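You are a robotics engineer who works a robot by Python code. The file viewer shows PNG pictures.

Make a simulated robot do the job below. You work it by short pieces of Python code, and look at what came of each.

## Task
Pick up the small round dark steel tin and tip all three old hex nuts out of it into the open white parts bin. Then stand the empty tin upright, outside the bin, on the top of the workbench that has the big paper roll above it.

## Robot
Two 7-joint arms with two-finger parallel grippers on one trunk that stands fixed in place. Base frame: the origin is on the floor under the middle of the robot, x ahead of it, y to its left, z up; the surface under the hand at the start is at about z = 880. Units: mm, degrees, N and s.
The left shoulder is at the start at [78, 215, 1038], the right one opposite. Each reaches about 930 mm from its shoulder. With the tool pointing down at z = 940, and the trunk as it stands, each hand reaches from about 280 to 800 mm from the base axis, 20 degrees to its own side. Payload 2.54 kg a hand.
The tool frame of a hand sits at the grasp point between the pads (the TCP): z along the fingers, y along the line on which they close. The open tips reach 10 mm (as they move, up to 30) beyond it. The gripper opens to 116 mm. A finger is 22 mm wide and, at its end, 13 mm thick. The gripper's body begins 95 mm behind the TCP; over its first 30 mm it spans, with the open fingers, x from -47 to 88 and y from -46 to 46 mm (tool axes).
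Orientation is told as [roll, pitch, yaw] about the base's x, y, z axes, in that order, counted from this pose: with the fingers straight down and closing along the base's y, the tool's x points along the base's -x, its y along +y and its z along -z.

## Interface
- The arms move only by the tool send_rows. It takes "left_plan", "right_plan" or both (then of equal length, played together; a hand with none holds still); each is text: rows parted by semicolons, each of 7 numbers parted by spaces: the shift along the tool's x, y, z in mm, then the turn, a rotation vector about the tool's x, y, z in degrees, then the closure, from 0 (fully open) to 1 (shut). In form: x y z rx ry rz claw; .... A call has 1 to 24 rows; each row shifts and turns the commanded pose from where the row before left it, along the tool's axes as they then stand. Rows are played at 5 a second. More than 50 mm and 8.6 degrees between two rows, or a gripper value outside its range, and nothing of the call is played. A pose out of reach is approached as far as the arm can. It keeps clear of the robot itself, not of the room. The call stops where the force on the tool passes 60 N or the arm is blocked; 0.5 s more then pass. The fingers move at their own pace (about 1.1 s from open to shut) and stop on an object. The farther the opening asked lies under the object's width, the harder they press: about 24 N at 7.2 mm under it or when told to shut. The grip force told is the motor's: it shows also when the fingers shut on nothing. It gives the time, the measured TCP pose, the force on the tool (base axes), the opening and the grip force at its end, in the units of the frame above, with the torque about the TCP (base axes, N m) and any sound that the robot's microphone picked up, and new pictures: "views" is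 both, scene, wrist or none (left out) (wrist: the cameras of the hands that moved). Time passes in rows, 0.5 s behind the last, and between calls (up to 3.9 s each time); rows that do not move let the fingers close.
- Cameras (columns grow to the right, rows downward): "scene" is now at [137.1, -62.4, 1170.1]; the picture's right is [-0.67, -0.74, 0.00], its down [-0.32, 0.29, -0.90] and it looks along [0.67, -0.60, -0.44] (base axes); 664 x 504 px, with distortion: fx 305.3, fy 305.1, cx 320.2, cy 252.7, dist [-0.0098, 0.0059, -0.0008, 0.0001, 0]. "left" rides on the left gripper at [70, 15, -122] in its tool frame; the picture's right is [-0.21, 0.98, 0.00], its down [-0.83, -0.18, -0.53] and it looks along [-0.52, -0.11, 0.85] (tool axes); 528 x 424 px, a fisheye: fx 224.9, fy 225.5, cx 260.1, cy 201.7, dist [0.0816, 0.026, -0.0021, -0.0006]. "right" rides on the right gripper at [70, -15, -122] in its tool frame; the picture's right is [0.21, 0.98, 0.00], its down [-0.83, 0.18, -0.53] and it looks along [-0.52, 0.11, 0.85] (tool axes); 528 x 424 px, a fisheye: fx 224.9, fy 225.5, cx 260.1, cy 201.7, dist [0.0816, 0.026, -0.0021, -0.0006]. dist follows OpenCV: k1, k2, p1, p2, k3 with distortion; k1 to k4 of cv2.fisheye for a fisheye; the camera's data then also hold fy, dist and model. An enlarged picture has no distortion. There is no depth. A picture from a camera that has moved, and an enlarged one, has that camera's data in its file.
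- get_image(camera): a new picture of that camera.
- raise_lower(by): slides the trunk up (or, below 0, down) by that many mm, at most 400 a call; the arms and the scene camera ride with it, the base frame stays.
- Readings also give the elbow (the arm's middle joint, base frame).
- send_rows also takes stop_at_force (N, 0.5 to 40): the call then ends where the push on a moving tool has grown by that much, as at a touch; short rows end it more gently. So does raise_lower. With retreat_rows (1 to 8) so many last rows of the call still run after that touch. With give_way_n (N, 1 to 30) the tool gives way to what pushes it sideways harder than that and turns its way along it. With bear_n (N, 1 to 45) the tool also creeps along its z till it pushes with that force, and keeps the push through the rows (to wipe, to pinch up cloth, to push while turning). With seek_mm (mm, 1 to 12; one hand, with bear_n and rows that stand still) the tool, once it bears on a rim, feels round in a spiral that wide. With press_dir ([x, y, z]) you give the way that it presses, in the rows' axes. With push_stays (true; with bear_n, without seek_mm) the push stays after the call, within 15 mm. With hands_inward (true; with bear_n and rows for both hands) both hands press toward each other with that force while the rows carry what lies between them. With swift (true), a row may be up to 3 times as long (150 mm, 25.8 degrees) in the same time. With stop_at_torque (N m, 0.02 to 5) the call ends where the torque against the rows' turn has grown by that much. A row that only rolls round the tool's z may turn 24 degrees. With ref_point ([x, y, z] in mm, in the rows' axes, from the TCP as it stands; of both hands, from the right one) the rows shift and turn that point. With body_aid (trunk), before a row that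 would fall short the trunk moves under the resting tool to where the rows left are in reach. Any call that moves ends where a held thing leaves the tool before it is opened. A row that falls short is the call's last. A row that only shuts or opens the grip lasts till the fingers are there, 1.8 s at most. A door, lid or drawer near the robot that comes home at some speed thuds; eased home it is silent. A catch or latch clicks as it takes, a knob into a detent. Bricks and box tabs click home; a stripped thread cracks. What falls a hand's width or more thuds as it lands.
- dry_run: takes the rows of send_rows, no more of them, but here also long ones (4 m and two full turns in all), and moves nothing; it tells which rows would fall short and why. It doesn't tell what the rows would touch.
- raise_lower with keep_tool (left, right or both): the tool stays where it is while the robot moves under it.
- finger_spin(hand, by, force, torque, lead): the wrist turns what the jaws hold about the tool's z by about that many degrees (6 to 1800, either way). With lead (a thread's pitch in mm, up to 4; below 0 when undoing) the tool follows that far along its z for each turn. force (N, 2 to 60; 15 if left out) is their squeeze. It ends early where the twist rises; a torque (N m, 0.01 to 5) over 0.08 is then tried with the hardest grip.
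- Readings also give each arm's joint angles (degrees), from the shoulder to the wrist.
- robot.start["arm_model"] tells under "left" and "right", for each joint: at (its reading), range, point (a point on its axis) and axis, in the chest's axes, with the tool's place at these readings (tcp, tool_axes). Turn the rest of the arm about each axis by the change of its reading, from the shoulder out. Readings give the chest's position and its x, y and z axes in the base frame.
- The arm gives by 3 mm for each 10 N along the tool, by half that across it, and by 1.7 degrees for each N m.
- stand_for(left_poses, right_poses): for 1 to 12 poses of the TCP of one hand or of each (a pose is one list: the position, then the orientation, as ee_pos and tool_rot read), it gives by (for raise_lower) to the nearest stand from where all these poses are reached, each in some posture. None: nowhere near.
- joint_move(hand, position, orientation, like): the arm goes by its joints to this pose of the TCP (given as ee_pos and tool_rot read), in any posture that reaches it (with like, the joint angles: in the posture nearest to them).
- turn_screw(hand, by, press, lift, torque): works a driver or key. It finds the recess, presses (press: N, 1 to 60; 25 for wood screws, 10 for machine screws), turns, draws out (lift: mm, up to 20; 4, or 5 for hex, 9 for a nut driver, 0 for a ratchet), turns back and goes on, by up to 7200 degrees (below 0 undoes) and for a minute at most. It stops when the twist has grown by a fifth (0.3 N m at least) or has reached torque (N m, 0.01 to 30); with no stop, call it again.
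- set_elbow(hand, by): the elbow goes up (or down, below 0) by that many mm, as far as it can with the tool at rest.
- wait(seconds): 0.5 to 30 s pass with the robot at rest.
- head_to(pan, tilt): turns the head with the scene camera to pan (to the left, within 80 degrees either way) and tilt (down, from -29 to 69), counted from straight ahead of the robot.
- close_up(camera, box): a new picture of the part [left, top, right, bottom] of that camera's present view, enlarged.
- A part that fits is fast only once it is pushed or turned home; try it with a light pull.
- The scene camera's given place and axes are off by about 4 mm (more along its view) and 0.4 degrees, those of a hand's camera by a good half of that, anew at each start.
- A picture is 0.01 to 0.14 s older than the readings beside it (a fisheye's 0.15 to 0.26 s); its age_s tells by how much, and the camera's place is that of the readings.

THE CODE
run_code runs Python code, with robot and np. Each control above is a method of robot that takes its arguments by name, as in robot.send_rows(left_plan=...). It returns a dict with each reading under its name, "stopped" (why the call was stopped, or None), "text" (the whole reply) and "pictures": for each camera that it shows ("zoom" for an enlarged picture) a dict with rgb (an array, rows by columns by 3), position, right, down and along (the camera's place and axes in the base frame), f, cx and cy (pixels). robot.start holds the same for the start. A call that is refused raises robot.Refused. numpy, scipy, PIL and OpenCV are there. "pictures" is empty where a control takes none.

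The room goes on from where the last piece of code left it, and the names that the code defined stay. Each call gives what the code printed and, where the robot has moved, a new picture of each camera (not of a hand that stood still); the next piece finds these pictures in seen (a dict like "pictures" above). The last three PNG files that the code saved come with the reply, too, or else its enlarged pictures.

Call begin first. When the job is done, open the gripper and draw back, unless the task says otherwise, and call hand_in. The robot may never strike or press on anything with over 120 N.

Request:
begin()

```text
The code runs in /workdir/runs/start0.
time_s: 0.0
left_ee_pos: [330.1, -49.2, 1250.5]
left_tool_rot: [-0.1, 0.0, 0.0]
left_wrist_force: [0.2, -0.3, 0.0]
left_ft_torque: [0.0, -0.03, 0.0]
left_opening: 116.2
left_grasp_force: 0.1
left_joint angles: [145.5, 8.5, -82.2, 73.2, -37.0, 115.2, -98.5]
left_elbow: [273.4, 247.5, 1327.2]
right_ee_pos: [317.2, -455.6, 1297.0]
right_tool_rot: [-0.1, 0.0, 0.1]
right_wrist_force: [0.5, -0.3, -0.2]
right_ft_torque: [-0.01, 0.03, 0.03]
right_opening: 115.9
right_grasp_force: 0.1
right_joint angles: [162.4, -8.1, 104.0, 66.6, 21.2, 115.2, 114.0]
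right_elbow: [185.7, -187.0, 1368.2]
trunk travel left (down, up): [-274.0, 15.0]
chest position: [48.1, 0.5, 1036.4]
chest axes: [[1.0, 0.0, 0.0], [0.0, 1.0, 0.0], [0.0, 0.0, 1.0]]
head pan, tilt: [-42.0, 25.9]
at 0 s; pictures: scene, right, left
```

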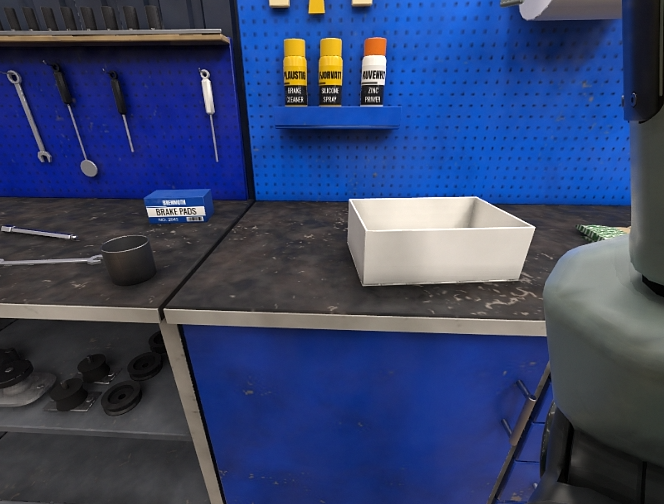

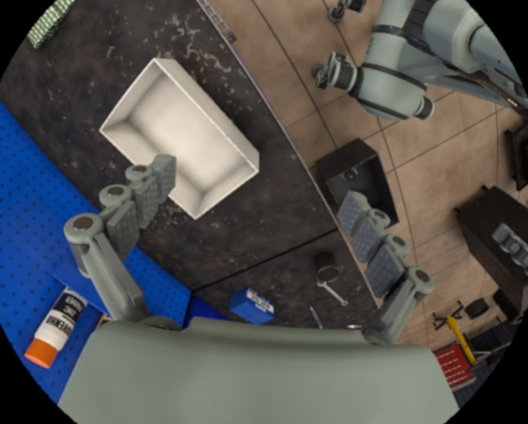

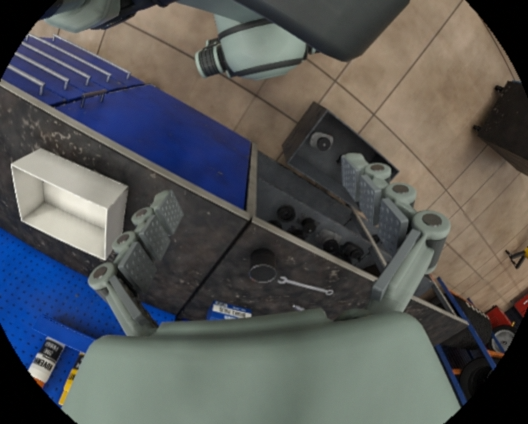

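```python
import json
s=robot.start
for k,v in s.items():
    if k not in('pictures',): print(k, v)
for c,p in s['pictures'].items():
    print(c,{k:v for k,v in p.items() if k!='rgb'})
r=robot.close_up(camera='scene',box=[70,200,190,300])
r=robot.close_up(camera='left',box=[225,230,305,300])
r=robot.close_up(camera='right',box=[290,235,370,305])
print(r['text']); print({k:v for k,v in r['pictures']['zoom'].items() if k!='rgb'})
```

```text
stopped None
text time_s: 0.0
left_ee_pos: [330.1, -49.2, 1250.5]
left_tool_rot: [-0.1, 0.0, 0.0]
left_wrist_force: [0.2, -0.3, 0.0]
left_ft_torque: [0.0, -0.03, 0.0]
left_opening: 116.2
left_grasp_force: 0.1
left_joint angles: [145.5, 8.5, -82.2, 73.2, -37.0, 115.2, -98.5]
left_elbow: [273.4, 247.5, 1327.2]
right_ee_pos: [317.2, -455.6, 1297.0]
right_tool_rot: [-0.1, 0.0, 0.1]
right_wrist_force: [0.5, -0.3, -0.2]
right_ft_torque: [-0.01, 0.03, 0.03]
right_opening: 115.9
right_grasp_force: 0.1
right_joint angles: [162.4, -8.1, 104.0, 66.6, 21.2, 115.2, 114.0]
right_elbow: [185.7, -187.0, 1368.2]
trunk travel left (down, up): [-274.0, 15.0]
chest position: [48.1, 0.5, 1036.4]
chest axes: [[1.0, 0.0, 0.0], [0.0, 1.0, 0.0], [0.0, 0.0, 1.0]]
head pan, tilt: [-42.0, 25.9]
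time_s 0.0
left_ee_pos [330.1, -49.2, 1250.5]
left_tool_rot [-0.1, 0.0, 0.0]
left_wrist_force [0.2, -0.3, 0.0]
left_ft_torque [0.0, -0.03, 0.0]
left_opening 116.2
left_grasp_force 0.1
left_joint angles [145.5, 8.5, -82.2, 73.2, -37.0, 115.2, -98.5]
left_elbow [273.4, 247.5, 1327.2]
right_ee_pos [317.2, -455.6, 1297.0]
right_tool_rot [-0.1, 0.0, 0.1]
right_wrist_force [0.5, -0.3, -0.2]
right_ft_torque [-0.01, 0.03, 0.03]
right_opening 115.9
right_grasp_force 0.1
right_joint angles [162.4, -8.1, 104.0, 66.6, 21.2, 115.2, 114.0]
right_elbow [185.7, -187.0, 1368.2]
trunk travel left (down, up) [-274.0, 15.0]
chest position [48.1, 0.5, 1036.4]
chest axes [[1.0, 0.0, 0.0], [0.0, 1.0, 0.0], [0.0, 0.0, 1.0]]
head pan, tilt [-42.0, 25.9]
arm_model {'left': {'at': [145.52, 8.51, -82.16, 73.19, -36.97, 115.16, -98.49], 'range': [[-66.0, 170.0], [-23.0, 147.0], [-147.0, 147.0], [2.0, 144.0], [-164.0, 164.0], [-115.0, 115.0], [-172.0, 172.0]], 'point': [[30.0, 150.6, 0.0], [30.0, 215.0, 0.0], [88.8, 230.5, 85.6], [225.4, 247.2, 289.3], [250.8, 158.3, 350.0], [281.8, -48.6, 448.4], [281.8, -48.7, 393.4]], 'axis': [[0.0, -1.0, 0.0], [-0.8243, 0.0, 0.5662], [-0.5599, -0.148, -0.8152], [0.828, -0.1349, -0.5442], [-0.1338, 0.8951, -0.4254], [0.989, 0.1478, 0.0001], [-0.0001, 0.0003, 1.0]], 'slides': [False, False, False, False, False, False, False], 'tcp': [281.8, -48.7, 213.4], 'tool_axes': [[-1.0, -0.0002, -0.0001], [-0.0002, 1.0, -0.0003], [0.0001, -0.0003, -1.0]]}, 'right': {'at': [162.35, -8.09, 104.01, 66.57, 21.17, 115.16, 114.01], 'range': [[-66.0, 170.0], [-23.0, 147.0], [-147.0, 147.0], [2.0, 144.0], [-164.0, 164.0], [-115.0, 115.0], [-172.0, 172.0]], 'point': [[30.0, -150.6, 0.0], [30.0, -215.0, 0.0], [61.5, -200.2, 99.1], [140.5, -185.0, 331.3], [184.0, -264.6, 394.7], [269.3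, -455.4, 493.4], [269.3, -455.6, 438.4]], 'axis': [[0.0, -1.0, 0.0], [0.9529, 0.0, -0.3032], [0.3001, 0.1406, 0.9435], [0.9143, 0.2397, -0.3266], [0.369, -0.8255, 0.4271], [0.913, 0.408, -0.0001], [0.0008, -0.0019, -1.0]], 'slides': [False, False, False, False, False, False, False], 'tcp': [269.5, -455.9, 258.4], 'tool_axes': [[-1.0, -0.0012, -0.0008], [-0.0012, 1.0, -0.0019], [0.0008, -0.0019, -1.0]]}}
scene {'position': array([ 137.1,  -62.4, 1170.1]), 'right': array([-0.6698, -0.7426,  0.    ]), 'down': array([-0.3248,  0.293 , -0.8993]), 'along': array([ 0.6678, -0.6023, -0.4374]), 'f': 305.3, 'cx': 320.2, 'cy': 252.7, 'fy': 305.1, 'dist': array([-0.0098,  0.0059, -0.0008,  0.0001,  0.    ]), 'model': 'radial', 'age_s': 0.043}
right {'position': array([ 247.3, -470.9, 1418. ]), 'right': array([-0.2153,  0.9765, -0.0021]), 'down': array([0.8256, 0.1831, 0.5337]), 'along': array([ 0.5215,  0.1132, -0.8457]), 'f': 224.9, 'cx': 260.1, 'cy': 201.7, 'fy': 225.5, 'dist': array([ 0.0816,  0.026 , -0.0021, -0.0006]), 'model': 'fisheye', 'age_s': 0.204}
left {'position': array([ 258.8,  -33.1, 1372.6]), 'right': array([2.142e-01, 9.768e-01, 1.000e-04]), 'down': array([ 0.8261, -0.1812,  0.5336]), 'along': array([ 0.5212, -0.1142, -0.8458]), 'f': 224.9, 'cx': 260.1, 'cy': 201.7, 'fy': 225.5, 'dist': array([ 0.0816,  0.026 , -0.0021, -0.0006]), 'model': 'fisheye', 'age_s': 0.189}
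5.66 times; it has an f, cx and cy of its own
{'position': array([ 247.3, -470.9, 1418. ]), 'right': array([-0.2153,  0.9765, -0.0021]), 'down': array([0.8256, 0.1831, 0.5337]), 'along': array([ 0.5215,  0.1132, -0.8457]), 'f': 1273.9, 'cx': -171.6, 'cy': -158.8, 'age_s': 0.204}
at 0 s; pictures: 002_zoom.png, 003_zoom.png, 004_zoom.png
```

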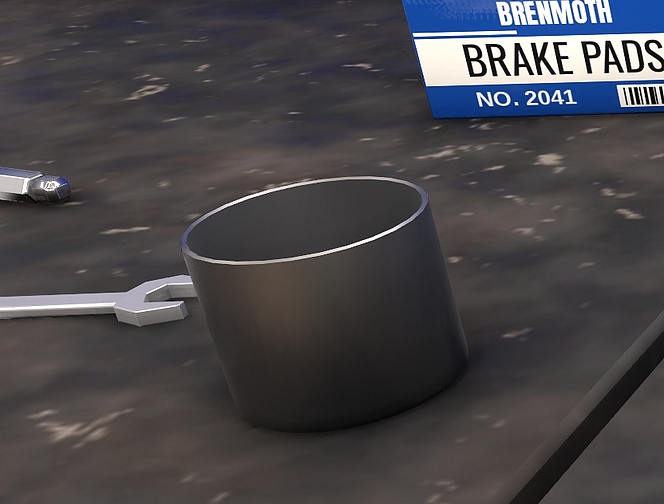

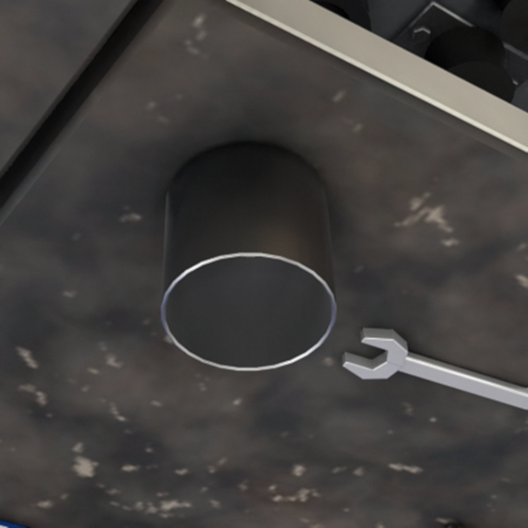

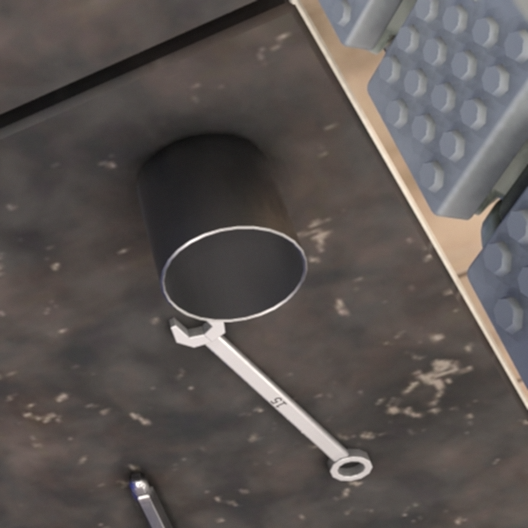

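```python
import cv2
from PIL import Image
from scipy.spatial.transform import Rotation as Rot
def ray(p,u,v):
    m=p.get('model')
    K=np.array([[p['f'],0,p['cx']],[0,p.get('fy',p['f']),p['cy']],[0,0,1.]])
    pt=np.array([[[u,v]]],float)
    if m=='fisheye': n=cv2.fisheye.undistortPoints(pt,K,np.array(p['dist'],float))[0,0]
    elif m=='radial': n=cv2.undistortPoints(pt,K,np.array(p['dist'],float))[0,0]
    else: n=[(u-p['cx'])/p['f'],(v-p['cy'])/p['f']]
    d=n[0]*np.array(p['right'])+n[1]*np.array(p['down'])+np.array(p['along'])
    return np.array(p['position'],float),d/np.linalg.norm(d)
def proj(p,X):
    X=np.atleast_2d(np.array(X,float))-np.array(p['position'])
    C=np.stack([X@p['right'],X@p['down'],X@p['along']],1)
    K=np.array([[p['f'],0,p['cx']],[0,p.get('fy',p['f']),p['cy']],[0,0,1.]])
    m=p.get('model')
    if m=='fisheye': return cv2.fisheye.projectPoints(C[None],np.zeros(3),np.zeros(3),K,np.array(p['dist'],float))[0][0]
    d=np.array(p['dist'],float) if m=='radial' else np.zeros(5)
    return cv2.projectPoints(C,np.zeros(3),np.zeros(3),K,d)[0][:,0]
def onz(p,u,v,z):
    o,d=ray(p,u,v); return o+d*(z-o[2])/d[2]
def tri(*rs):
    A=np.zeros((3,3));b=np.zeros(3)
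    for o,d in rs:
        M=np.eye(3)-np.outer(d,d);A+=M;b+=M@o
    X=np.linalg.solve(A,b)
    return X.round(1),[round(float(np.linalg.norm(np.cross(X-o,d))),1) for o,d in rs]
def save(p,name,k=1):
    im=Image.fromarray(p['rgb']); im.resize((im.width*k,im.height*k),Image.LANCZOS).save(name)
S,L,R_=s['pictures']['scene'],s['pictures']['left'],s['pictures']['right']
print('tin rim',tri(ray(S,125,244),ray(L,262.5,273),ray(R_,327,273)))
print('bin A near-left top',tri(ray(S,365,231),ray(L,108,208),ray(R_,258,169)))
print('bin near-right top',tri(ray(S,535,227),ray(L,12,164),ray(R_,155,59)))
print('bin far-left top',tri(ray(S,349,200),ray(L,105,257),ray(R_,195,218)))
print('bin far-right top',tri(ray(S,477,197),ray(L,21,221),ray(R_,100,130)))
print('bench corner',tri(ray(S,163,309),ray(L,250,220),ray(R_,338,229)))
a=robot.head_to(pan=-60,tilt=5); save(a['pictures']['scene'],'a.png'); Ha=a['pictures']['scene']
a=robot.head_to(pan=-10,tilt=5); save(a['pictures']['scene'],'b.png'); Hb=a['pictures']['scene']
a=robot.head_to(pan=-30,tilt=30); Hc=a['pictures']['scene']
```

```text
tin rim (array([ 761. , -135.7,  942.9]), [5.2, 2.3, 3.8])
bin A near-left top (array([ 438. , -435.3,  982.6]), [2.4, 3.0, 1.0])
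bin near-right top (array([ 254.9, -668.9,  982.3]), [2.8, 3.7, 1.8])
bin far-left top (array([ 592. , -560.5,  979.9]), [3.9, 4.7, 5.6])
bin far-right top (array([ 409.3, -796.1,  982.2]), [5.5, 6.7, 3.7])
bench corner (array([ 619.5, -140.4,  873.8]), [9.0, 0.8, 9.8])
at 4 s; pictures: scene, a.png, b.png
```

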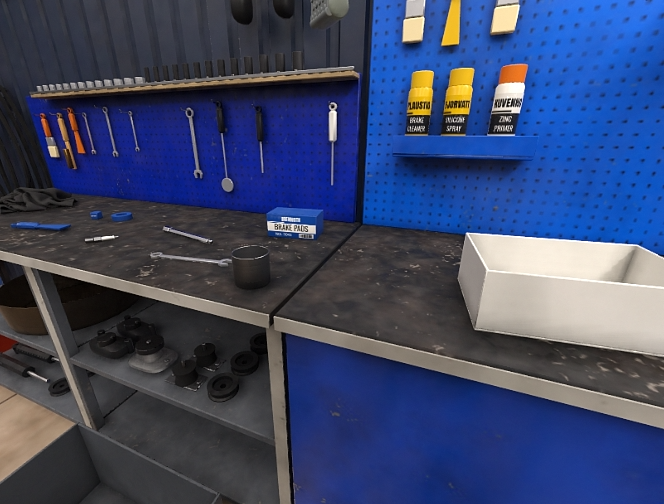

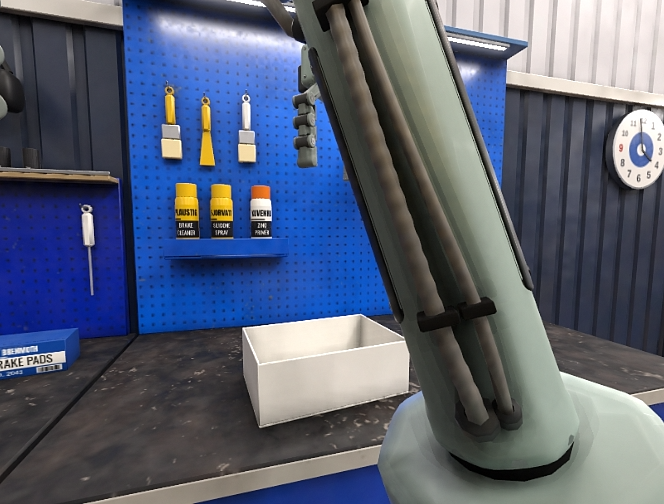

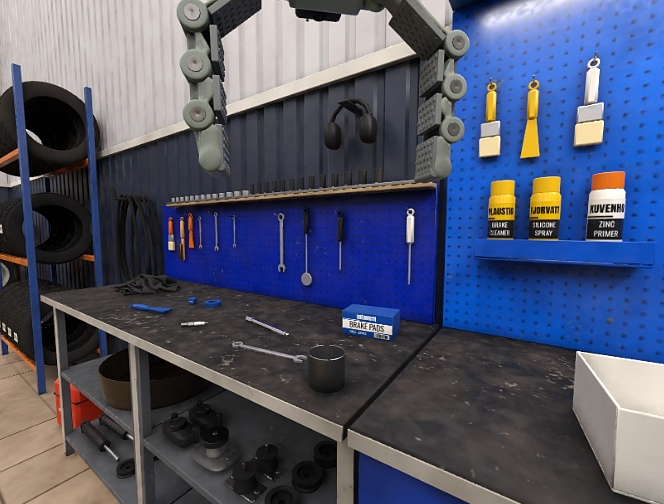

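```python
a=robot.head_to(pan=-45,tilt=5); save(a['pictures']['scene'],'a.png'); Hd=a['pictures']['scene']
z=robot.close_up(camera='scene',box=[380,20,640,220]); save(z['pictures']['zoom'],'b.png')
a=robot.head_to(pan=-32,tilt=28); Hc=a['pictures']['scene']
for n,uv in dict(c0=(163,309),c1=(545,322),back0=(254,201),back1=(628,206),lfront=(0,304),binb0=(362,286),binb1=(520,279)).items(): print(n,onz(S,*uv,880).round())
AM=s['arm_model']
R0=np.diag([-1.,1,-1])
def rpy2R(r): return Rot.from_euler('xyz',r,degrees=True).as_matrix()@R0
def R2rpy(R): return Rot.from_matrix(R@R0.T).as_euler('xyz',degrees=True)
def fk(h,q,chest=(48.1,0.5,1036.4),full=False):
    m=AM[h]; R=np.eye(3); t=np.zeros(3); pts=[];axs=[]
    for i in range(7):
        p=np.array(m['point'][i]); ax=np.array(m['axis'][i]); ax=ax/np.linalg.norm(ax)
        pts.append(R@p+t+chest); axs.append(R@ax)
        Ri=Rot.from_rotvec(ax*np.radians(q[i]-m['at'][i])).as_matrix()
        t=t+R@(p-Ri@p); R=R@Ri
    P=R@np.array(m['tcp'])+t+chest; T=R@np.array(m['tool_axes']).T
    return (P,T,np.array(pts),np.array(axs)) if full else (P,T)
print(fk('right',s['right_joint angles']))
print(a['text'])
```

```text
c0 [ 595. -141.  880.]
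c1 [ 182. -552.  880.]
back0 [1021. -562.  880.]
back1 [  176. -1414.   880.]
lfront [785.  50. 880.]
binb0 [ 430. -426.  880.]
binb1 [ 250. -661.  880.]
(array([ 317.32050848, -455.16216025, 1294.92130035]), array([[-9.99998696e-01, -1.31466586e-03,  1.71915012e-03],
       [-1.31453722e-03,  1.00000133e+00, -8.09473649e-04],
       [-1.72036324e-03, -8.10774576e-04, -1.00000032e+00]]))
time_s: 6.5
left_ee_pos: [330.1, -49.2, 1250.5]
left_tool_rot: [-0.1, 0.0, 0.0]
left_wrist_force: [-0.7, -0.1, 0.4]
left_ft_torque: [-0.01, 0.0, -0.02]
left_opening: 116.2
left_grasp_force: 0.1
left_joint angles: [145.5, 8.5, -82.2, 73.2, -37.0, 115.2, -98.5]
left_elbow: [273.4, 247.5, 1327.2]
right_ee_pos: [317.2, -455.6, 1297.0]
right_tool_rot: [-0.1, 0.0, 0.1]
right_wrist_force: [0.3, 0.3, 0.0]
right_ft_torque: [0.01, 0.02, -0.02]
right_opening: 115.9
right_grasp_force: 0.0
right_joint angles: [162.4, -8.1, 104.0, 66.6, 21.2, 115.2, 114.0]
right_elbow: [185.7, -187.0, 1368.2]
trunk travel left (down, up): [-274.0, 15.0]
chest position: [48.1, 0.5, 1036.4]
chest axes: [[1.0, 0.0, 0.0], [0.0, 1.0, 0.0], [0.0, 0.0, 1.0]]
head pan, tilt: [-32.8, 26.3]
at 7 s; pictures: scene, a.png, b.png
```

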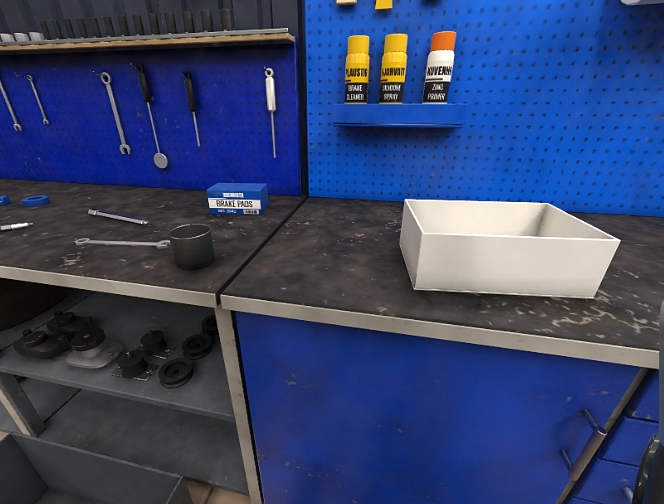

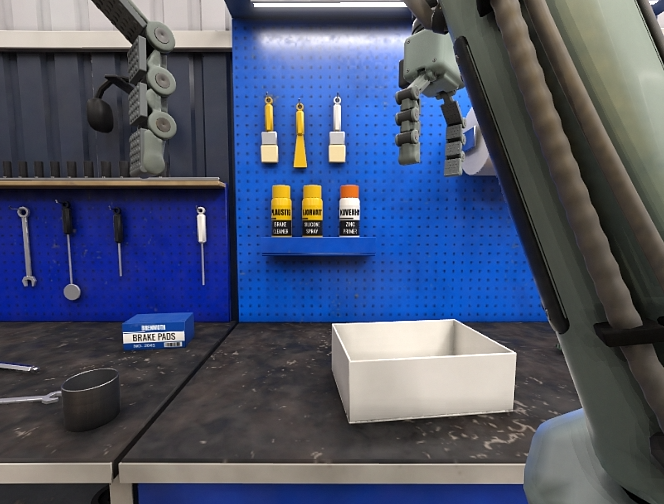

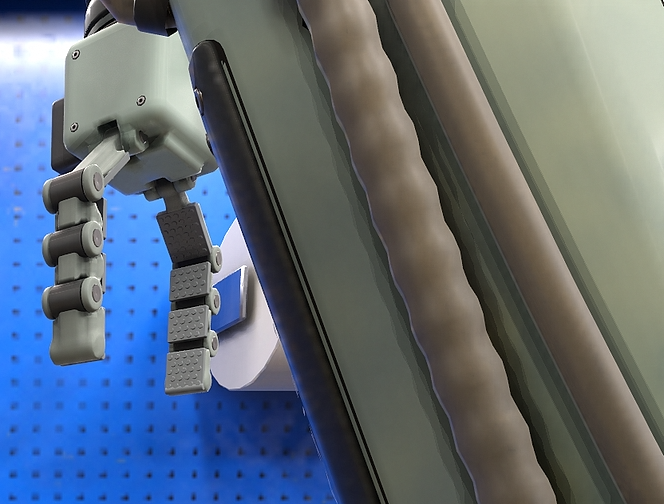

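```python
from scipy.optimize import least_squares
def Rtool(az,tilt,roll=0):
    az,tilt=np.radians([az,tilt])
    z=np.array([np.cos(az)*np.cos(tilt),np.sin(az)*np.cos(tilt),-np.sin(tilt)])
    x=np.array([np.cos(az)*np.sin(tilt),np.sin(az)*np.sin(tilt),np.cos(tilt)])
    y=np.cross(z,x)
    return np.stack([x,y,z],1)@Rot.from_rotvec([0,0,np.radians(roll)]).as_matrix()
def ik(h,P,R,q0,w=0.02,chest=(48.1,0.5,1036.4)):
    lo,hi=np.array(AM[h]['range']).T
    q0=np.clip(np.array(q0,float),lo+2,hi-2)
    def f(q):
        p,T=fk(h,q,chest)
        return np.r_[p-P,Rot.from_matrix(T@R.T).as_rotvec()*300,w*(q-q0)]
    r=least_squares(f,q0,bounds=(lo+1,hi-1),max_nfev=60)
    return r.x,np.linalg.norm(r.fun[:6])
np.set_printoptions(suppress=True,linewidth=160,precision=2)
rng=np.random.default_rng(0)
lo,hi=np.array(AM['right']['range']).T
def sols(P,R,n=14):
    out=[]
    for i in range(n):
        q,e=ik('right',np.array(P,float),R,rng.uniform(lo,hi))
        if e<1: out.append((q.round(),fk('right',q,full=True)[2][3].round()))
    return out
for nm,P,R in [('grasp',[761,-136,918],Rtool(10,20)),('overbin',[423,-615,1060],Rtool(-40,20))]:
    print(nm)
    for q,el in sols(P,R,24): print(q,el)
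for n,uv in dict(span_open=(92,260),span_end=(0,262),pen=(75,237),box=(150,224),box2=(207,222)).items(): print(n,onz(S,*uv,882).round())
```

```text
grasp
[ 125.   27. -146.  101.   11.  -37.  -52.] [ 348. -363. 1203.]
[  49.   31.  -39.  101. -163.   60.   37.] [ 320. -382.  847.]
[  49.   31.  -39.  101. -163.   60.   37.] [ 320. -382.  846.]
[  53.   34.  -46.  101.   18.  -58. -137.] [ 324. -400.  869.]
[  67.   42.  -65.  101. -160.   54.   58.] [ 332. -434.  937.]
[  87.   45.  -92.  101. -159.   48.   76.] [ 340. -447. 1021.]
[ 37. -22.  13. 101.  -2. -68. 155.] [290. -88. 788.]
[  46.   27.  -34.  101.   16.  -61. -148.] [ 318. -364.  829.]
[  48.   29.  -37.  101.   16.  -60. -145.] [ 319. -374.  838.]
[ 37. -22.  13. 101.  -2. -68. 155.] [290. -88. 788.]
overbin
[  75.    1.   60.  130.  -25. -100.  121.] [ 418. -239.  955.]
[ 135.  -10.  100.  130.  134.   61. -110.] [ 327. -171. 1279.]
[ -35.   63.   73.  130. -140.   81.   41.] [   4. -536.  918.]
[  27.   37.   46.  130. -163.  104.    1.] [ 214. -439.  804.]
[  55.   15.   51.  130.   -9. -107.  145.] [ 361. -318.  857.]
[ -35.   63.   73.  130. -140.   81.   41.] [   4. -536.  918.]
[ 29. 146. -46. 130.  31. -31. -69.] [ -48. -422. 1289.]
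[169.   3. 121. 130. -37. -35.  33.] [ 155. -249. 1377.]
[  72.    3.   59.  130.  -23. -101.  125.] [ 413. -250.  938.]
[  51.   18.   50.  130.   -5. -108.  150.] [ 343. -336.  841.]
[ 135.  -10.  100.  130.  134.   61. -110.] [ 325. -171. 1281.]
[ 29. 146. -46. 130.  31. -31. -69.] [ -48. -422. 1289.]
[  99.  116.  -75.  130. -135.   67.   57.] [ -58. -537. 1020.]
[ 85.  -4.  66. 130. 149.  94. -69.] [ 428. -208. 1015.]
[ 129.  115.  -96.  130. -137.   76.   47.] [ -22. -540.  952.]
[ 65.   8.  55. 130. 163. 104. -47.] [ 394. -278.  899.]
[ 29. 146. -46. 130.  31. -31. -69.] [ -48. -422. 1289.]
[  27.   37.   46.  130. -163.  104.    1.] [ 214. -439.  804.]
[  29.  146.  -46.  130. -149.   31.  111.] [ -48. -422. 1289.]
span_open [866. -86. 882.]
span_end [980.  54. 882.]
pen [1038.  -76.  882.]
box [1013. -238.  882.]
box2 [ 925. -358.  882.]
at 7 s; pictures: none, as the robot has not moved
```

```python
def ik_el(h,P,R,q0,el,w=0.02,we=0.05,chest=(48.1,0.5,1036.4)):
    lo,hi=np.array(AM[h]['range']).T
    q0=np.clip(np.array(q0,float),lo+6,hi-6)
    def f(q):
        p,T,pts,_=fk(h,q,chest,True)
        return np.r_[p-P,Rot.from_matrix(T@R.T).as_rotvec()*300,w*(q-q0)]
    r=least_squares(f,q0,bounds=(lo+5,hi-5),max_nfev=80)
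    return r.x,np.linalg.norm(r.fun[:6])
def chain(poses,q,chest=(48.1,0.5,1036.4)):
    for nm,P,R in poses:
        q,e=ik_el('right',np.array(P,float),R,q,None,chest=chest)
        pts=fk('right',q,chest,True)[2]
        print(nm,q.round(),round(e,1),'elbow',pts[3].round(),'wrist',pts[5].round())
    return q
poses=[('pre',[660,-136,1020],Rtool(0,20)),('grasp',[761,-136,918],Rtool(0,20)),('lift',[761,-136,1060],Rtool(0,20)),('mid',[620,-380,1080],Rtool(-10,20)),('bin',[423,-615,1060],Rtool(-20,20))]+[('roll',[423,-615,1060],Rtool(-20,20,r)) for r in (50,100,150)]+[('bin',[423,-615,1060],Rtool(-20,20)),('above',[620,-380,1060],Rtool(-15,20)),('put',[620,-380,918],Rtool(-15,20))]
for q0 in ([140,-10,130,100,0,-40,-50],[140,-10,130,100,100,40,-100],[120,30,-135,100,10,-40,-60]):
    chain(poses,q0);print()
```

```text
pre [143. -18. 142. 113. -53. -67.  64.] 163.4 elbow [ 295. -118. 1294.] wrist [ 466. -341. 1102.]
grasp [118. -18. 142.  85. -40. -53.  69.] 141.1 elbow [ 382. -118. 1182.] wrist [ 607. -300. 1001.]
lift [134. -18. 142.  79. -68. -46.  96.] 135.6 elbow [ 330. -118. 1260.] wrist [ 615. -285. 1174.]
mid [157. -18. 142. 122. -46. -41.  60.] 1.5 elbow [ 222. -118. 1341.] wrist [ 402. -344. 1160.]
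bin [165.   9. 109. 122. -69. -56.  49.] 0.0 elbow [ 173. -288. 1366.] wrist [ 215. -539. 1140.]
roll [165.   9. 109. 122. -69. -56.  99.] 0.0 elbow [ 173. -288. 1366.] wrist [ 215. -539. 1140.]
roll [165.   9. 109. 122. -69. -56. 149.] 0.0 elbow [ 173. -288. 1366.] wrist [ 215. -540. 1140.]
roll [165.  15. 119. 130. -44. -58. 167.] 75.1 elbow [ 174. -324. 1355.] wrist [ 233. -501. 1071.]
bin [137.   3.  95. 122. -59. -83.  63.] 0.0 elbow [ 318. -251. 1289.] wrist [ 215. -539. 1140.]
above [155. -18. 142. 123. -40. -41.  57.] 16.4 elbow [ 237. -118. 1333.] wrist [ 405. -343. 1141.]
put [131. -18. 142. 125. -18. -59.  46.] 16.0 elbow [ 341. -118. 1247.] wrist [ 404. -343.  999.]

pre [ 143.  -18.  142.  113.  127.   67. -116.] 163.5 elbow [ 295. -118. 1294.] wrist [ 466. -341. 1102.]
grasp [ 118.  -18.  142.   85.  140.   53. -111.] 141.1 elbow [ 382. -118. 1182.] wrist [ 607. -300. 1001.]
lift [134. -18. 142.  79. 112.  46. -84.] 135.7 elbow [ 330. -118. 1260.] wrist [ 615. -285. 1174.]
mid [ 157.  -18.  142.  122.  134.   41. -120.] 1.5 elbow [ 222. -118. 1341.] wrist [ 402. -344. 1161.]
bin [ 165.    9.  109.  122.  111.   56. -131.] 0.0 elbow [ 173. -288. 1366.] wrist [ 216. -539. 1141.]
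roll [165.   9. 109. 122. 111.  56. -81.] 0.0 elbow [ 173. -288. 1366.] wrist [ 216. -540. 1141.]
roll [165.   9. 109. 122. 111.  56. -31.] 0.0 elbow [ 173. -288. 1366.] wrist [ 216. -540. 1140.]
roll [165.   9. 109. 122. 111.  56.  19.] 0.0 elbow [ 173. -288. 1366.] wrist [ 215. -540. 1140.]
bin [ 131.    2.   92.  122.  124.   88. -114.] 0.0 elbow [ 343. -248. 1263.] wrist [ 216. -539. 1141.]
above [ 155.  -18.  142.  123.  140.   41. -123.] 16.4 elbow [ 237. -118. 1334.] wrist [ 405. -343. 1141.]
put [ 133.  -18.  142.  125.  159.   57. -133.] 19.2 elbow [ 334. -118. 1255.] wrist [ 406. -343. 1010.]

pre [ 140.   33. -138.  121.   37.  -56.  -67.] 0.0 elbow [ 282. -393. 1259.] wrist [ 439. -136. 1100.]
grasp [ 120.   26. -138.  101.   23.  -50.  -61.] 0.0 elbow [ 361. -358. 1185.] wrist [ 540. -136.  998.]
lift [ 136.   26. -137.   99.   46.  -43.  -78.] 0.0 elbow [ 310. -358. 1257.] wrist [ 540. -136. 1140.]
mid [ 157.   74. -142.  122.   48.  -55. -110.] 0.0 elbow [ 134. -548. 1129.] wrist [ 403. -342. 1161.]
bin [ 151.  123. -102.  122.   64.  -72. -167.] 0.0 elbow [  -5. -518.  882.] wrist [ 216. -539. 1141.]
roll [ 159.  125. -107.  122.   62.  -77. -119.] 0.0 elbow [  19. -514.  864.] wrist [ 216. -540. 1141.]
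roll [ 165.  126. -109.  122.   60.  -80.  -71.] 0.0 elbow [  36. -510.  853.] wrist [ 215. -540. 1140.]
roll [ 165.  126. -109.  122.   60.  -80.  -21.] 0.0 elbow [  36. -510.  853.] wrist [ 215. -540. 1140.]
bin [ 142.  122.  -98.  122.   65.  -68. -165.] 0.0 elbow [ -26. -521.  901.] wrist [ 216. -539. 1141.]
above [ 121.   77. -105.  124.   41.  -67. -110.] 0.0 elbow [ 162. -552. 1081.] wrist [ 407. -323. 1141.]
put [ 106.   79. -115.  126.   15.  -61.  -91.] 0.0 elbow [ 163. -554. 1052.] wrist [ 407. -323.  999.]
at 7 s; pictures: none, as the robot has not moved
```

```python
def nn(p): return (p[...,0]-p[...,1]-735)/1.4142
def show(qs,n=5,h='right'):
    for qa,qb in zip(qs[:-1],qs[1:]):
        qa,qb=np.array(qa,float),np.array(qb,float)
        for t in np.linspace(0,1,n):
            P,T,pts,_=fk(h,qa+(qb-qa)*t,full=True)
            print(f'{t:.2f} el',pts[3].round(),'wr',pts[5].round(),'tcp',P.round(),'n',nn(P).round(),'z',T[:,2],'x',T[:,0])
        print()
qs=[s['right_joint angles'],[125,-5,55,75,20,90,60],[100,10,-10,90,20,60,0],[105,35,-70,100,20,0,-50],[140,33,-125,105,30,-45,-70]]
show(qs)
a=robot.head_to(pan=-80,tilt=35)
```

```text
0.00 el [ 188. -184. 1368.] wr [ 317. -455. 1530.] tcp [ 317. -455. 1295.] n 27.0 z [ 0. -0. -1.] x [-1. -0. -0.]
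0.25 el [ 237. -190. 1348.] wr [ 327. -478. 1504.] tcp [ 299. -509. 1273.] n 51.0 z [-0.12 -0.13 -0.98] x [-0.99 -0.02  0.12]
0.50 el [ 282. -194. 1321.] wr [ 334. -486. 1488.] tcp [ 268. -548. 1271.] n 57.0 z [-0.28 -0.26 -0.92] x [-0.95 -0.03  0.3 ]
0.75 el [ 323. -198. 1287.] wr [ 343. -478. 1478.] tcp [ 235. -568. 1290.] n 48.0 z [-0.46 -0.38 -0.8 ] x [-0.86 -0.03  0.51]
1.00 el [ 358. -200. 1247.] wr [ 358. -455. 1473.] tcp [ 210. -566. 1329.] n 29.0 z [-0.63 -0.47 -0.61] x [-0.7  -0.01  0.72]

0.00 el [ 358. -200. 1247.] wr [ 358. -455. 1473.] tcp [ 210. -566. 1329.] n 29.0 z [-0.63 -0.47 -0.61] x [-0.7  -0.01  0.72]
0.25 el [ 378. -219. 1219.] wr [ 333. -424. 1487.] tcp [ 149. -536. 1394.] n -35.0 z [-0.78 -0.48 -0.4 ] x [-0.49  0.09  0.86]
0.50 el [ 394. -237. 1187.] wr [ 330. -368. 1495.] tcp [ 118. -465. 1463.] n -108.0 z [-0.9  -0.41 -0.14] x [-0.23  0.18  0.96]
0.75 el [ 406. -255. 1153.] wr [ 349. -296. 1486.] tcp [ 125. -359. 1519.] n -178.0 z [-0.95 -0.27  0.14] x [0.08 0.24 0.97]
1.00 el [ 415. -272. 1116.] wr [ 386. -217. 1451.] tcp [ 170. -231. 1542.] n -236.0 z [-0.92 -0.06  0.39] x [0.37 0.23 0.9 ]

0.00 el [ 415. -272. 1116.] wr [ 386. -217. 1451.] tcp [ 170. -231. 1542.] n -236.0 z [-0.92 -0.06  0.39] x [0.37 0.23 0.9 ]
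0.25 el [ 406. -304. 1120.] wr [ 391. -168. 1432.] tcp [ 208. -107. 1567.] n -297.0 z [-0.78  0.26  0.58] x [0.62 0.13 0.78]
0.50 el [ 395. -337. 1123.] wr [ 412. -131. 1393.] tcp [ 294.    5. 1545.] n -315.0 z [-0.5   0.58  0.65] x [ 0.74 -0.1   0.66]
0.75 el [ 381. -368. 1122.] wr [ 444. -113. 1338.] tcp [ 414.   75. 1477.] n -279.0 z [-0.13  0.8   0.59] x [ 0.7  -0.35  0.62]
1.00 el [ 364. -400. 1120.] wr [ 479. -117. 1271.] tcp [ 547.   85. 1371.] n -193.0 z [0.29 0.86 0.43] x [ 0.52 -0.51  0.68]

0.00 el [ 364. -400. 1120.] wr [ 479. -117. 1271.] tcp [ 547.   85. 1371.] n -193.0 z [0.29 0.86 0.43] x [ 0.52 -0.51  0.68]
0.25 el [ 351. -396. 1159.] wr [ 475.  -94. 1254.] tcp [ 591.  102. 1314.] n -174.0 z [0.49 0.83 0.25] x [ 0.41 -0.48  0.78]
0.50 el [ 334. -394. 1196.] wr [ 477.  -87. 1235.] tcp [ 641.   79. 1259.] n -123.0 z [0.7  0.71 0.1 ] x [ 0.28 -0.4   0.87]
0.75 el [ 310. -392. 1230.] wr [ 481.  -98. 1219.] tcp [ 687.   16. 1219.] n -46.0 z [0.87 0.49 0.  ] x [ 0.15 -0.27  0.95]
1.00 el [ 281. -391. 1261.] wr [ 487. -125. 1208.] tcp [ 717.  -81. 1200.] n 45.0 z [ 0.98  0.19 -0.03] x [ 0.05 -0.1   0.99]
at 8 s; pictures: scene
```

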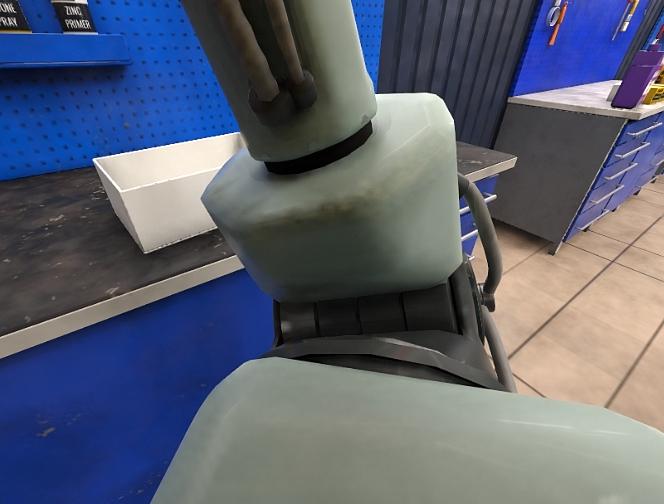

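```python
st={}
def upd(r,show=True):
    for k,v in r.items():
        if k not in('pictures','text'): st[k]=v
    if show:
        print('stopped',r.get('stopped'),'t',r.get('time_s'))
        for h in('left','right'):
            if h+'_ee_pos' in r and (h=='right' or show=='both'):
                print(h,r[h+'_ee_pos'],r[h+'_tool_rot'],'F',r[h+'_wrist_force'],'T',r[h+'_ft_torque'],'open',r[h+'_opening'],r[h+'_grasp_force'],'q',r[h+'_joint angles'],'el',r[h+'_elbow'])
        for l in r['text'].split('\n'):
            if not l.startswith(('left_','right_','time_s','trunk travel','chest axes','head pan')): print('  |',l)
    return r
def pose(h): return np.array(st[h+'_ee_pos'],float),rpy2R(st[h+'_tool_rot'])
def rows_to(P0,R0_,P1,R1,claw,step=30,astep=6,n=None):
    rv=Rot.from_matrix(R0_.T@R1).as_rotvec()
    if n is None: n=max(1,int(np.ceil(max(np.linalg.norm(P1-P0)/step,np.degrees(np.linalg.norm(rv))/astep))))
    rows=[];R=R0_.copy();dR=Rot.from_rotvec(rv/n).as_matrix()
    for i in range(n):
        rows.append(np.r_[R.T@((P1-P0)/n),np.degrees(rv/n),claw]); R=R@dR
    return rows
def txt(rows): return '; '.join(' '.join(f'{v:.3f}' for v in r) for r in rows)
def go(h,P,R,claw,step=30,astep=6,dry=False,show=True,**kw):
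    P0,Rr=pose(h); P=P0 if P is None else np.array(P,float); R=Rr if R is None else R
    rows=rows_to(P0,Rr,P,R,claw,step,astep)
    if dry:
        rows=rows_to(P0,Rr,P,R,claw,n=min(len(rows),24))
        r=robot.dry_run(**{h+'_plan':txt(rows)}); print(r['text']); return r
    for i in range(0,len(rows),24):
        r=robot.send_rows(**{h+'_plan':txt(rows[i:i+24])},**kw); upd(r,show if i+24>=len(rows) or r['stopped'] else False)
        if r['stopped']: break
    return r
upd(robot.head_to(pan=-30,tilt=20),False)
go('left',[340,260,1250],None,0,dry=True)
r=go('left',[340,260,1250],None,0,show='both')
qs=[s['right_joint angles'],[130,5,55,75,20,60,40],[105,25,-10,85,25,-25,-20],[110,55,-70,95,30,-40,-60],[140,42,-128,110,35,-55,-70]]
show(qs)
```

```text
left hand would fall short: row 9, 10, 11 (row 9: joint 1, 6 at its end (1 is at the shoulder); short by 20.0 mm and 0.0 degrees; another posture of the arm reaches the last pose; with body_aid the robot looks for a place from which the rows are in reach)
stopped None t 11.9
left [336.9, 180.4, 1250.4] [-0.2, 0.0, 0.0] F [-0.7, -0.2, 0.5] T [-0.01, 0.01, 0.0] open 116.2 0.0 q [169.0, 36.4, -117.9, 89.6, -29.2, 115.5, -128.4] el [143.0, 409.5, 1320.5]
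right [317.1, -455.6, 1297.0] [-0.1, 0.0, 0.1] F [0.2, -0.8, -0.6] T [0.02, -0.03, 0.01] open 115.9 0.0 q [162.4, -8.0, 104.0, 66.4, 21.2, 115.3, 114.0] el [188.9, -186.3, 1367.4]
  | left hand out of reach, approached as far as the arm can: row 9 (row 9: joint 1, 6 at its end (1 is at the shoulder); short by 25.0 mm and 0.0 degrees)
  | left joints allow a turn about the tool's z of: [40.0, -300.0]
  | chest position: [48.0, 0.5, 1035.9]
0.00 el [ 188. -184. 1368.] wr [ 317. -455. 1530.] tcp [ 317. -455. 1295.] n 27.0 z [ 0. -0. -1.] x [-1. -0. -0.]
0.25 el [ 231. -205. 1352.] wr [ 312. -501. 1499.] tcp [ 294. -552. 1270.] n 78.0 z [-0.08 -0.21 -0.97] x [-0.99 -0.09  0.1 ]
0.50 el [ 270. -225. 1330.] wr [ 300. -530. 1477.] tcp [ 243. -631. 1272.] n 98.0 z [-0.24 -0.43 -0.87] x [-0.93 -0.16  0.34]
0.75 el [ 306. -244. 1302.] wr [ 287. -541. 1466.] tcp [ 180. -681. 1311.] n 89.0 z [-0.46 -0.6  -0.66] x [-0.74 -0.16  0.65]
1.00 el [ 337. -261. 1268.] wr [ 282. -535. 1464.] tcp [ 129. -694. 1384.] n 62.0 z [-0.65 -0.68 -0.34] x [-0.38 -0.1   0.92]

0.00 el [ 337. -261. 1268.] wr [ 282. -535. 1464.] tcp [ 129. -694. 1384.] n 62.0 z [-0.65 -0.68 -0.34] x [-0.38 -0.1   0.92]
0.25 el [ 354. -288. 1240.] wr [ 259. -506. 1483.] tcp [  85. -659. 1523.] n 6.0 z [-0.74 -0.65  0.17] x [0.12 0.12 0.99]
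0.50 el [ 368. -313. 1208.] wr [ 265. -455. 1499.] tcp [ 122. -559. 1656.] n -38.0 z [-0.6  -0.44  0.66] x [0.66 0.19 0.73]
0.75 el [ 377. -336. 1174.] wr [ 301. -392. 1501.] tcp [ 250. -425. 1728.] n -42.0 z [-0.21 -0.14  0.97] x [0.98 0.   0.22]
1.00 el [ 381. -359. 1138.] wr [ 362. -327. 1477.] tcp [ 438. -303. 1698.] n 4.0 z [0.32 0.1  0.94] x [ 0.88 -0.4  -0.26]

0.00 el [ 381. -359. 1138.] wr [ 362. -327. 1477.] tcp [ 438. -303. 1698.] n 4.0 z [0.32 0.1  0.94] x [ 0.88 -0.4  -0.26]
0.25 el [ 361. -395. 1138.] wr [ 377. -293. 1462.] tcp [ 488. -243. 1663.] n -3.0 z [0.47 0.22 0.85] x [ 0.67 -0.72 -0.19]
0.50 el [ 337. -430. 1134.] wr [ 407. -275. 1429.] tcp [ 560. -215. 1598.] n 29.0 z [0.65 0.25 0.72] x [ 0.39 -0.92 -0.02]
0.75 el [ 310. -461. 1127.] wr [ 445. -277. 1379.] tcp [ 637. -227. 1505.] n 91.0 z [0.82 0.21 0.53] x [ 0.12 -0.97  0.2 ]
1.00 el [ 279. -490. 1117.] wr [ 480. -299. 1314.] tcp [ 702. -275. 1388.] n 171.0 z [0.94 0.1  0.32] x [-0.05 -0.89  0.45]

0.00 el [ 279. -490. 1117.] wr [ 480. -299. 1314.] tcp [ 702. -275. 1388.] n 171.0 z [0.94 0.1  0.32] x [-0.05 -0.89  0.45]
0.25 el [ 283. -477. 1145.] wr [ 486. -243. 1288.] tcp [ 714. -209. 1332.] n 133.0 z [0.97 0.14 0.19] x [-0.01 -0.78  0.63]
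0.50 el [ 282. -463. 1175.] wr [ 487. -203. 1254.] tcp [ 719. -172. 1269.] n 110.0 z [0.99 0.13 0.06] x [ 0.03 -0.62  0.79]
0.75 el [ 275. -450. 1206.] wr [ 484. -182. 1218.] tcp [ 718. -167. 1207.] n 106.0 z [ 1.    0.07 -0.05] x [ 0.07 -0.42  0.9 ]
1.00 el [ 261. -437. 1236.] wr [ 479. -181. 1183.] tcp [ 712. -194. 1152.] n 121.0 z [ 0.99 -0.06 -0.13] x [ 0.12 -0.22  0.97]
at 12 s; pictures: scene, left
```

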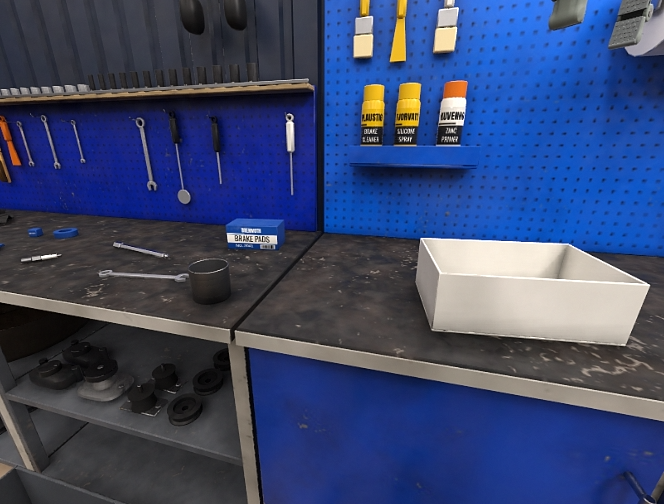

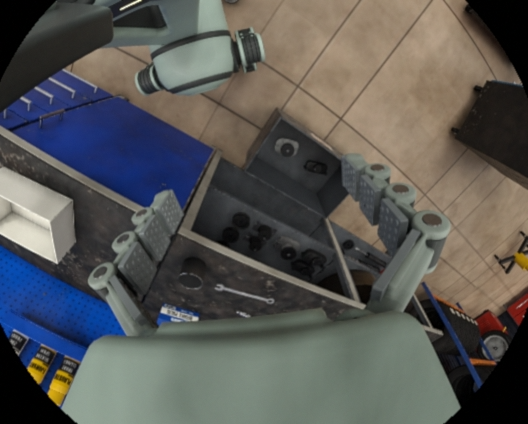

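```python
def jm(h,q):
    P,T=fk(h,q,tuple(st['chest position']))
    return upd(robot.joint_move(hand=h,position=[float(v) for v in P],orientation=[float(v) for v in R2rpy(T)],like=[float(v) for v in q]))
for q in qs[1:3]:
    r=jm('right',q)
    if r['stopped'] or np.abs(np.array(r['right_joint angles'])-q).max()>25: break
```

```text
stopped None t 14.0
right [128.5, -694.1, 1384.0] [-29.2, 66.6, 14.8] F [0.3, 0.1, -0.9] T [0.0, 0.01, -0.02] open 115.9 0.1 q [162.2, -2.2, 100.6, 75.1, -42.8, 67.0, 77.3] el [185.3, -221.3, 1369.0]
  | chest position: [48.1, 0.3, 1036.5]
at 14 s; pictures: scene, right
```

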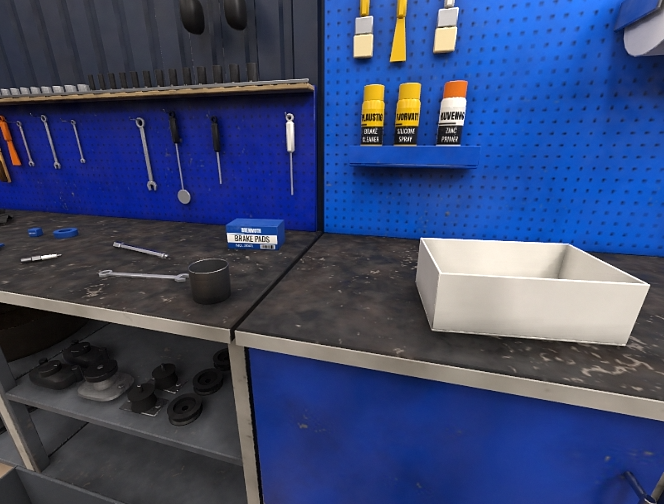

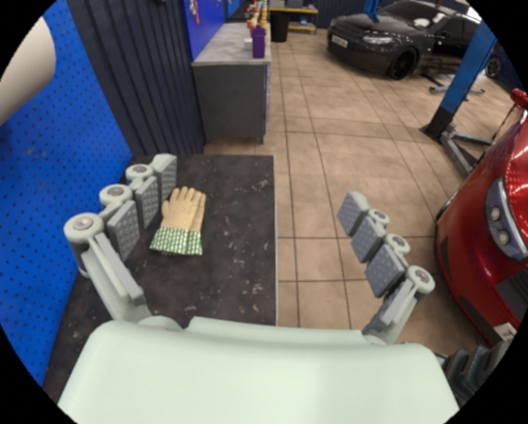

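```python
r=upd(robot.set_elbow(hand='right',by=-200))
```

```text
stopped None t 16.5
right [128.9, -693.0, 1381.9] [-29.8, 67.0, 14.3] F [-0.1, -0.9, 0.4] T [0.01, 0.02, 0.01] open 115.9 0.1 q [112.2, 26.4, 22.2, 75.3, 65.0, 79.1, 18.0] el [359.3, -376.2, 1167.5]
  | chest position: [48.6, 0.4, 1036.7]
at 16 s; pictures: scene
```

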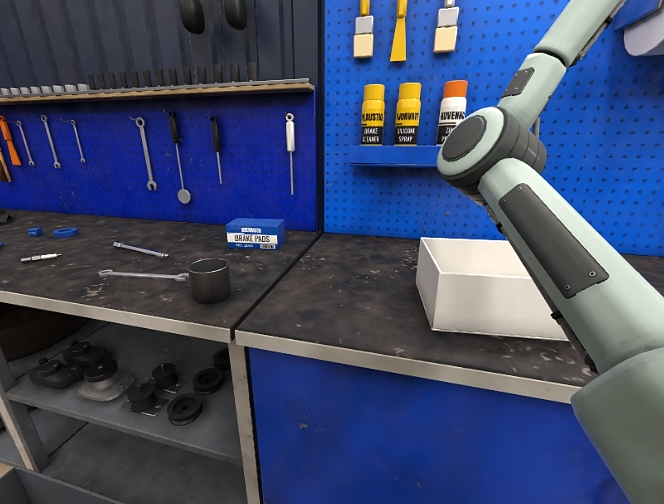

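```python
qs=[st['right_joint angles'],[110,30,-15,80,50,20,-20],[115,45,-65,90,35,-35,-55],[140,42,-128,110,35,-55,-70]]
show(qs,4)
r=jm('right',[110,30,-15,80,50,35,-20])
```

```text
0.00 el [ 358. -377. 1171.] wr [ 282. -533. 1463.] tcp [ 129. -693. 1383.] n 61.0 z [-0.65 -0.68 -0.34] x [-0.38 -0.1   0.92]
0.33 el [ 358. -380. 1168.] wr [ 296. -474. 1489.] tcp [ 113. -615. 1533.] n -5.0 z [-0.78 -0.6   0.19] x [0.13 0.14 0.98]
0.67 el [ 358. -382. 1164.] wr [ 320. -412. 1501.] tcp [ 159. -488. 1654.] n -62.0 z [-0.69 -0.33  0.65] x [0.63 0.19 0.76]
1.00 el [ 359. -385. 1159.] wr [ 354. -350. 1498.] tcp [ 263. -345. 1715.] n -90.0 z [-0.39  0.02  0.92] x [ 0.92 -0.02  0.39]

0.00 el [ 359. -385. 1159.] wr [ 354. -350. 1498.] tcp [ 263. -345. 1715.] n -90.0 z [-0.39  0.02  0.92] x [ 0.92 -0.02  0.39]
0.33 el [ 344. -407. 1160.] wr [ 377. -297. 1481.] tcp [ 383. -212. 1700.] n -99.0 z [0.03 0.36 0.93] x [ 0.89 -0.43  0.14]
0.67 el [ 328. -428. 1159.] wr [ 416. -260. 1442.] tcp [ 531. -153. 1616.] n -37.0 z [0.49 0.46 0.74] x [ 0.58 -0.81  0.12]
1.00 el [ 310. -449. 1154.] wr [ 460. -245. 1382.] tcp [ 659. -177. 1487.] n 71.0 z [0.85 0.29 0.45] x [ 0.15 -0.94  0.32]

0.00 el [ 310. -449. 1154.] wr [ 460. -245. 1382.] tcp [ 659. -177. 1487.] n 71.0 z [0.85 0.29 0.45] x [ 0.15 -0.94  0.32]
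0.33 el [ 299. -443. 1184.] wr [ 471. -186. 1325.] tcp [ 691. -120. 1378.] n 53.0 z [0.93 0.28 0.23] x [ 0.08 -0.78  0.63]
0.67 el [ 283. -439. 1211.] wr [ 479. -164. 1255.] tcp [ 711. -127. 1259.] n 73.0 z [0.99 0.16 0.02] x [ 0.06 -0.52  0.85]
1.00 el [ 261. -437. 1236.] wr [ 479. -181. 1183.] tcp [ 712. -194. 1152.] n 121.0 z [ 0.99 -0.06 -0.13] x [ 0.12 -0.22  0.97]

stopped None t 18.2
right [212.9, -365.0, 1686.0] [175.1, 37.3, 178.3] F [0.3, 0.0, 0.0] T [0.01, 0.02, 0.02] open 115.9 0.1 q [110.1, 28.8, -14.0, 79.4, 47.9, 35.0, -19.0] el [360.7, -379.6, 1160.7]
  | chest position: [48.6, -0.1, 1036.8]
at 18 s; pictures: scene, right
```

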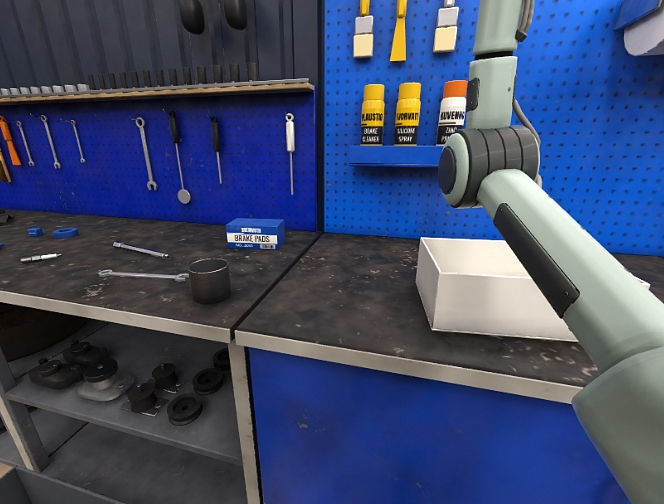

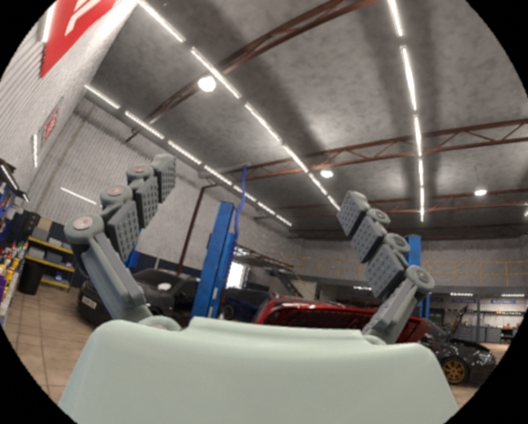

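```python
for q in qs[2:]:
    r=jm('right',q)
    if r['stopped'] or np.abs(np.array(r['right_joint angles'])-q).max()>25: break
```

```text
stopped None t 20.4
right [658.3, -178.3, 1489.2] [-118.5, 18.6, 99.1] F [0.0, 0.4, -0.2] T [0.01, 0.0, -0.01] open 115.9 0.1 q [119.8, 46.3, -72.2, 89.8, 33.6, -32.6, -49.3] el [298.8, -455.4, 1167.2]
  | chest position: [48.3, 0.2, 1037.0]
stopped None t 22.6
right [711.9, -194.2, 1152.9] [-57.9, 75.7, 118.1] F [-0.7, 0.3, -0.8] T [0.02, 0.0, 0.02] open 115.9 0.1 q [137.5, 43.2, -124.8, 109.9, 34.5, -56.4, -72.0] el [264.4, -442.9, 1224.4]
  | chest position: [48.4, -0.6, 1036.9]
at 23 s; pictures: scene, right
```

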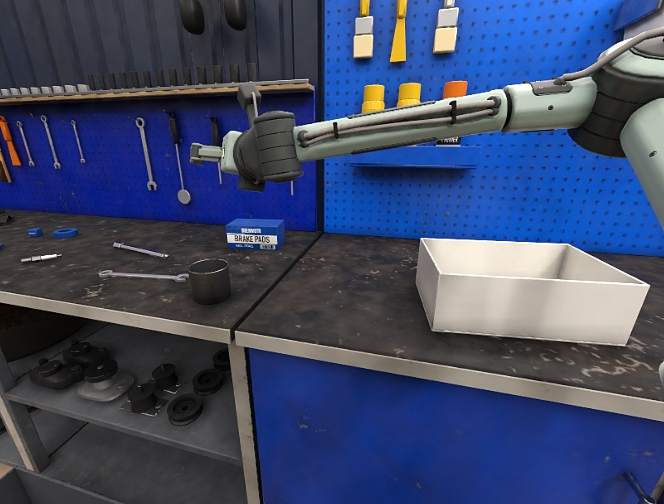

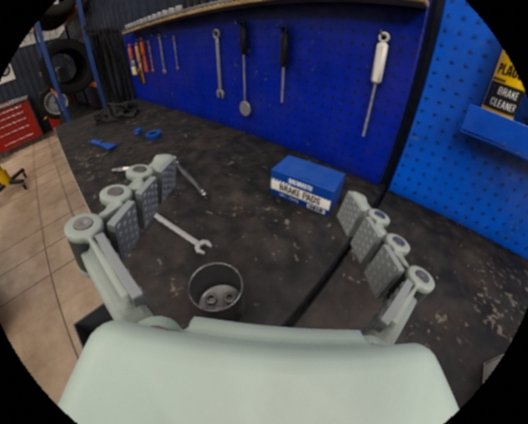

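```python
Z1=robot.close_up(camera='right',box=[170,240,260,330])['pictures']['zoom']; save(Z1,'z1.png')
r=go('right',[740,-140,1060],Rtool(0,30),0)
W2=robot.get_image(camera='right')['pictures']['right']
c=proj(W2,[761,-136,925])[0];print(c)
Z2=robot.close_up(camera='right',box=[int(c[0]-60),int(c[1]-60),int(c[0]+60),int(c[1]+60)])['pictures']['zoom']; save(Z2,'z2.png')
Z3=robot.close_up(camera='scene',box=[160,240,260,320])['pictures']['zoom']; save(Z3,'z3.png')
```

```text
stopped None t 24.0
right [739.8, -140.5, 1060.0] [0.2, 59.7, -179.7] F [-0.2, 0.5, -0.1] T [0.01, 0.03, 0.02] open 115.9 0.1 q [132.2, 32.4, -124.4, 97.3, 64.2, -50.7, -101.2] el [313.1, -388.9, 1231.8]
  | right joints allow a turn about the tool's z of: [360.0, -80.0]
  | chest position: [47.4, -0.0, 1037.7]
[237.99 230.8 ]
at 24 s; pictures: scene, right, z1.png, z2.png, z3.png
```

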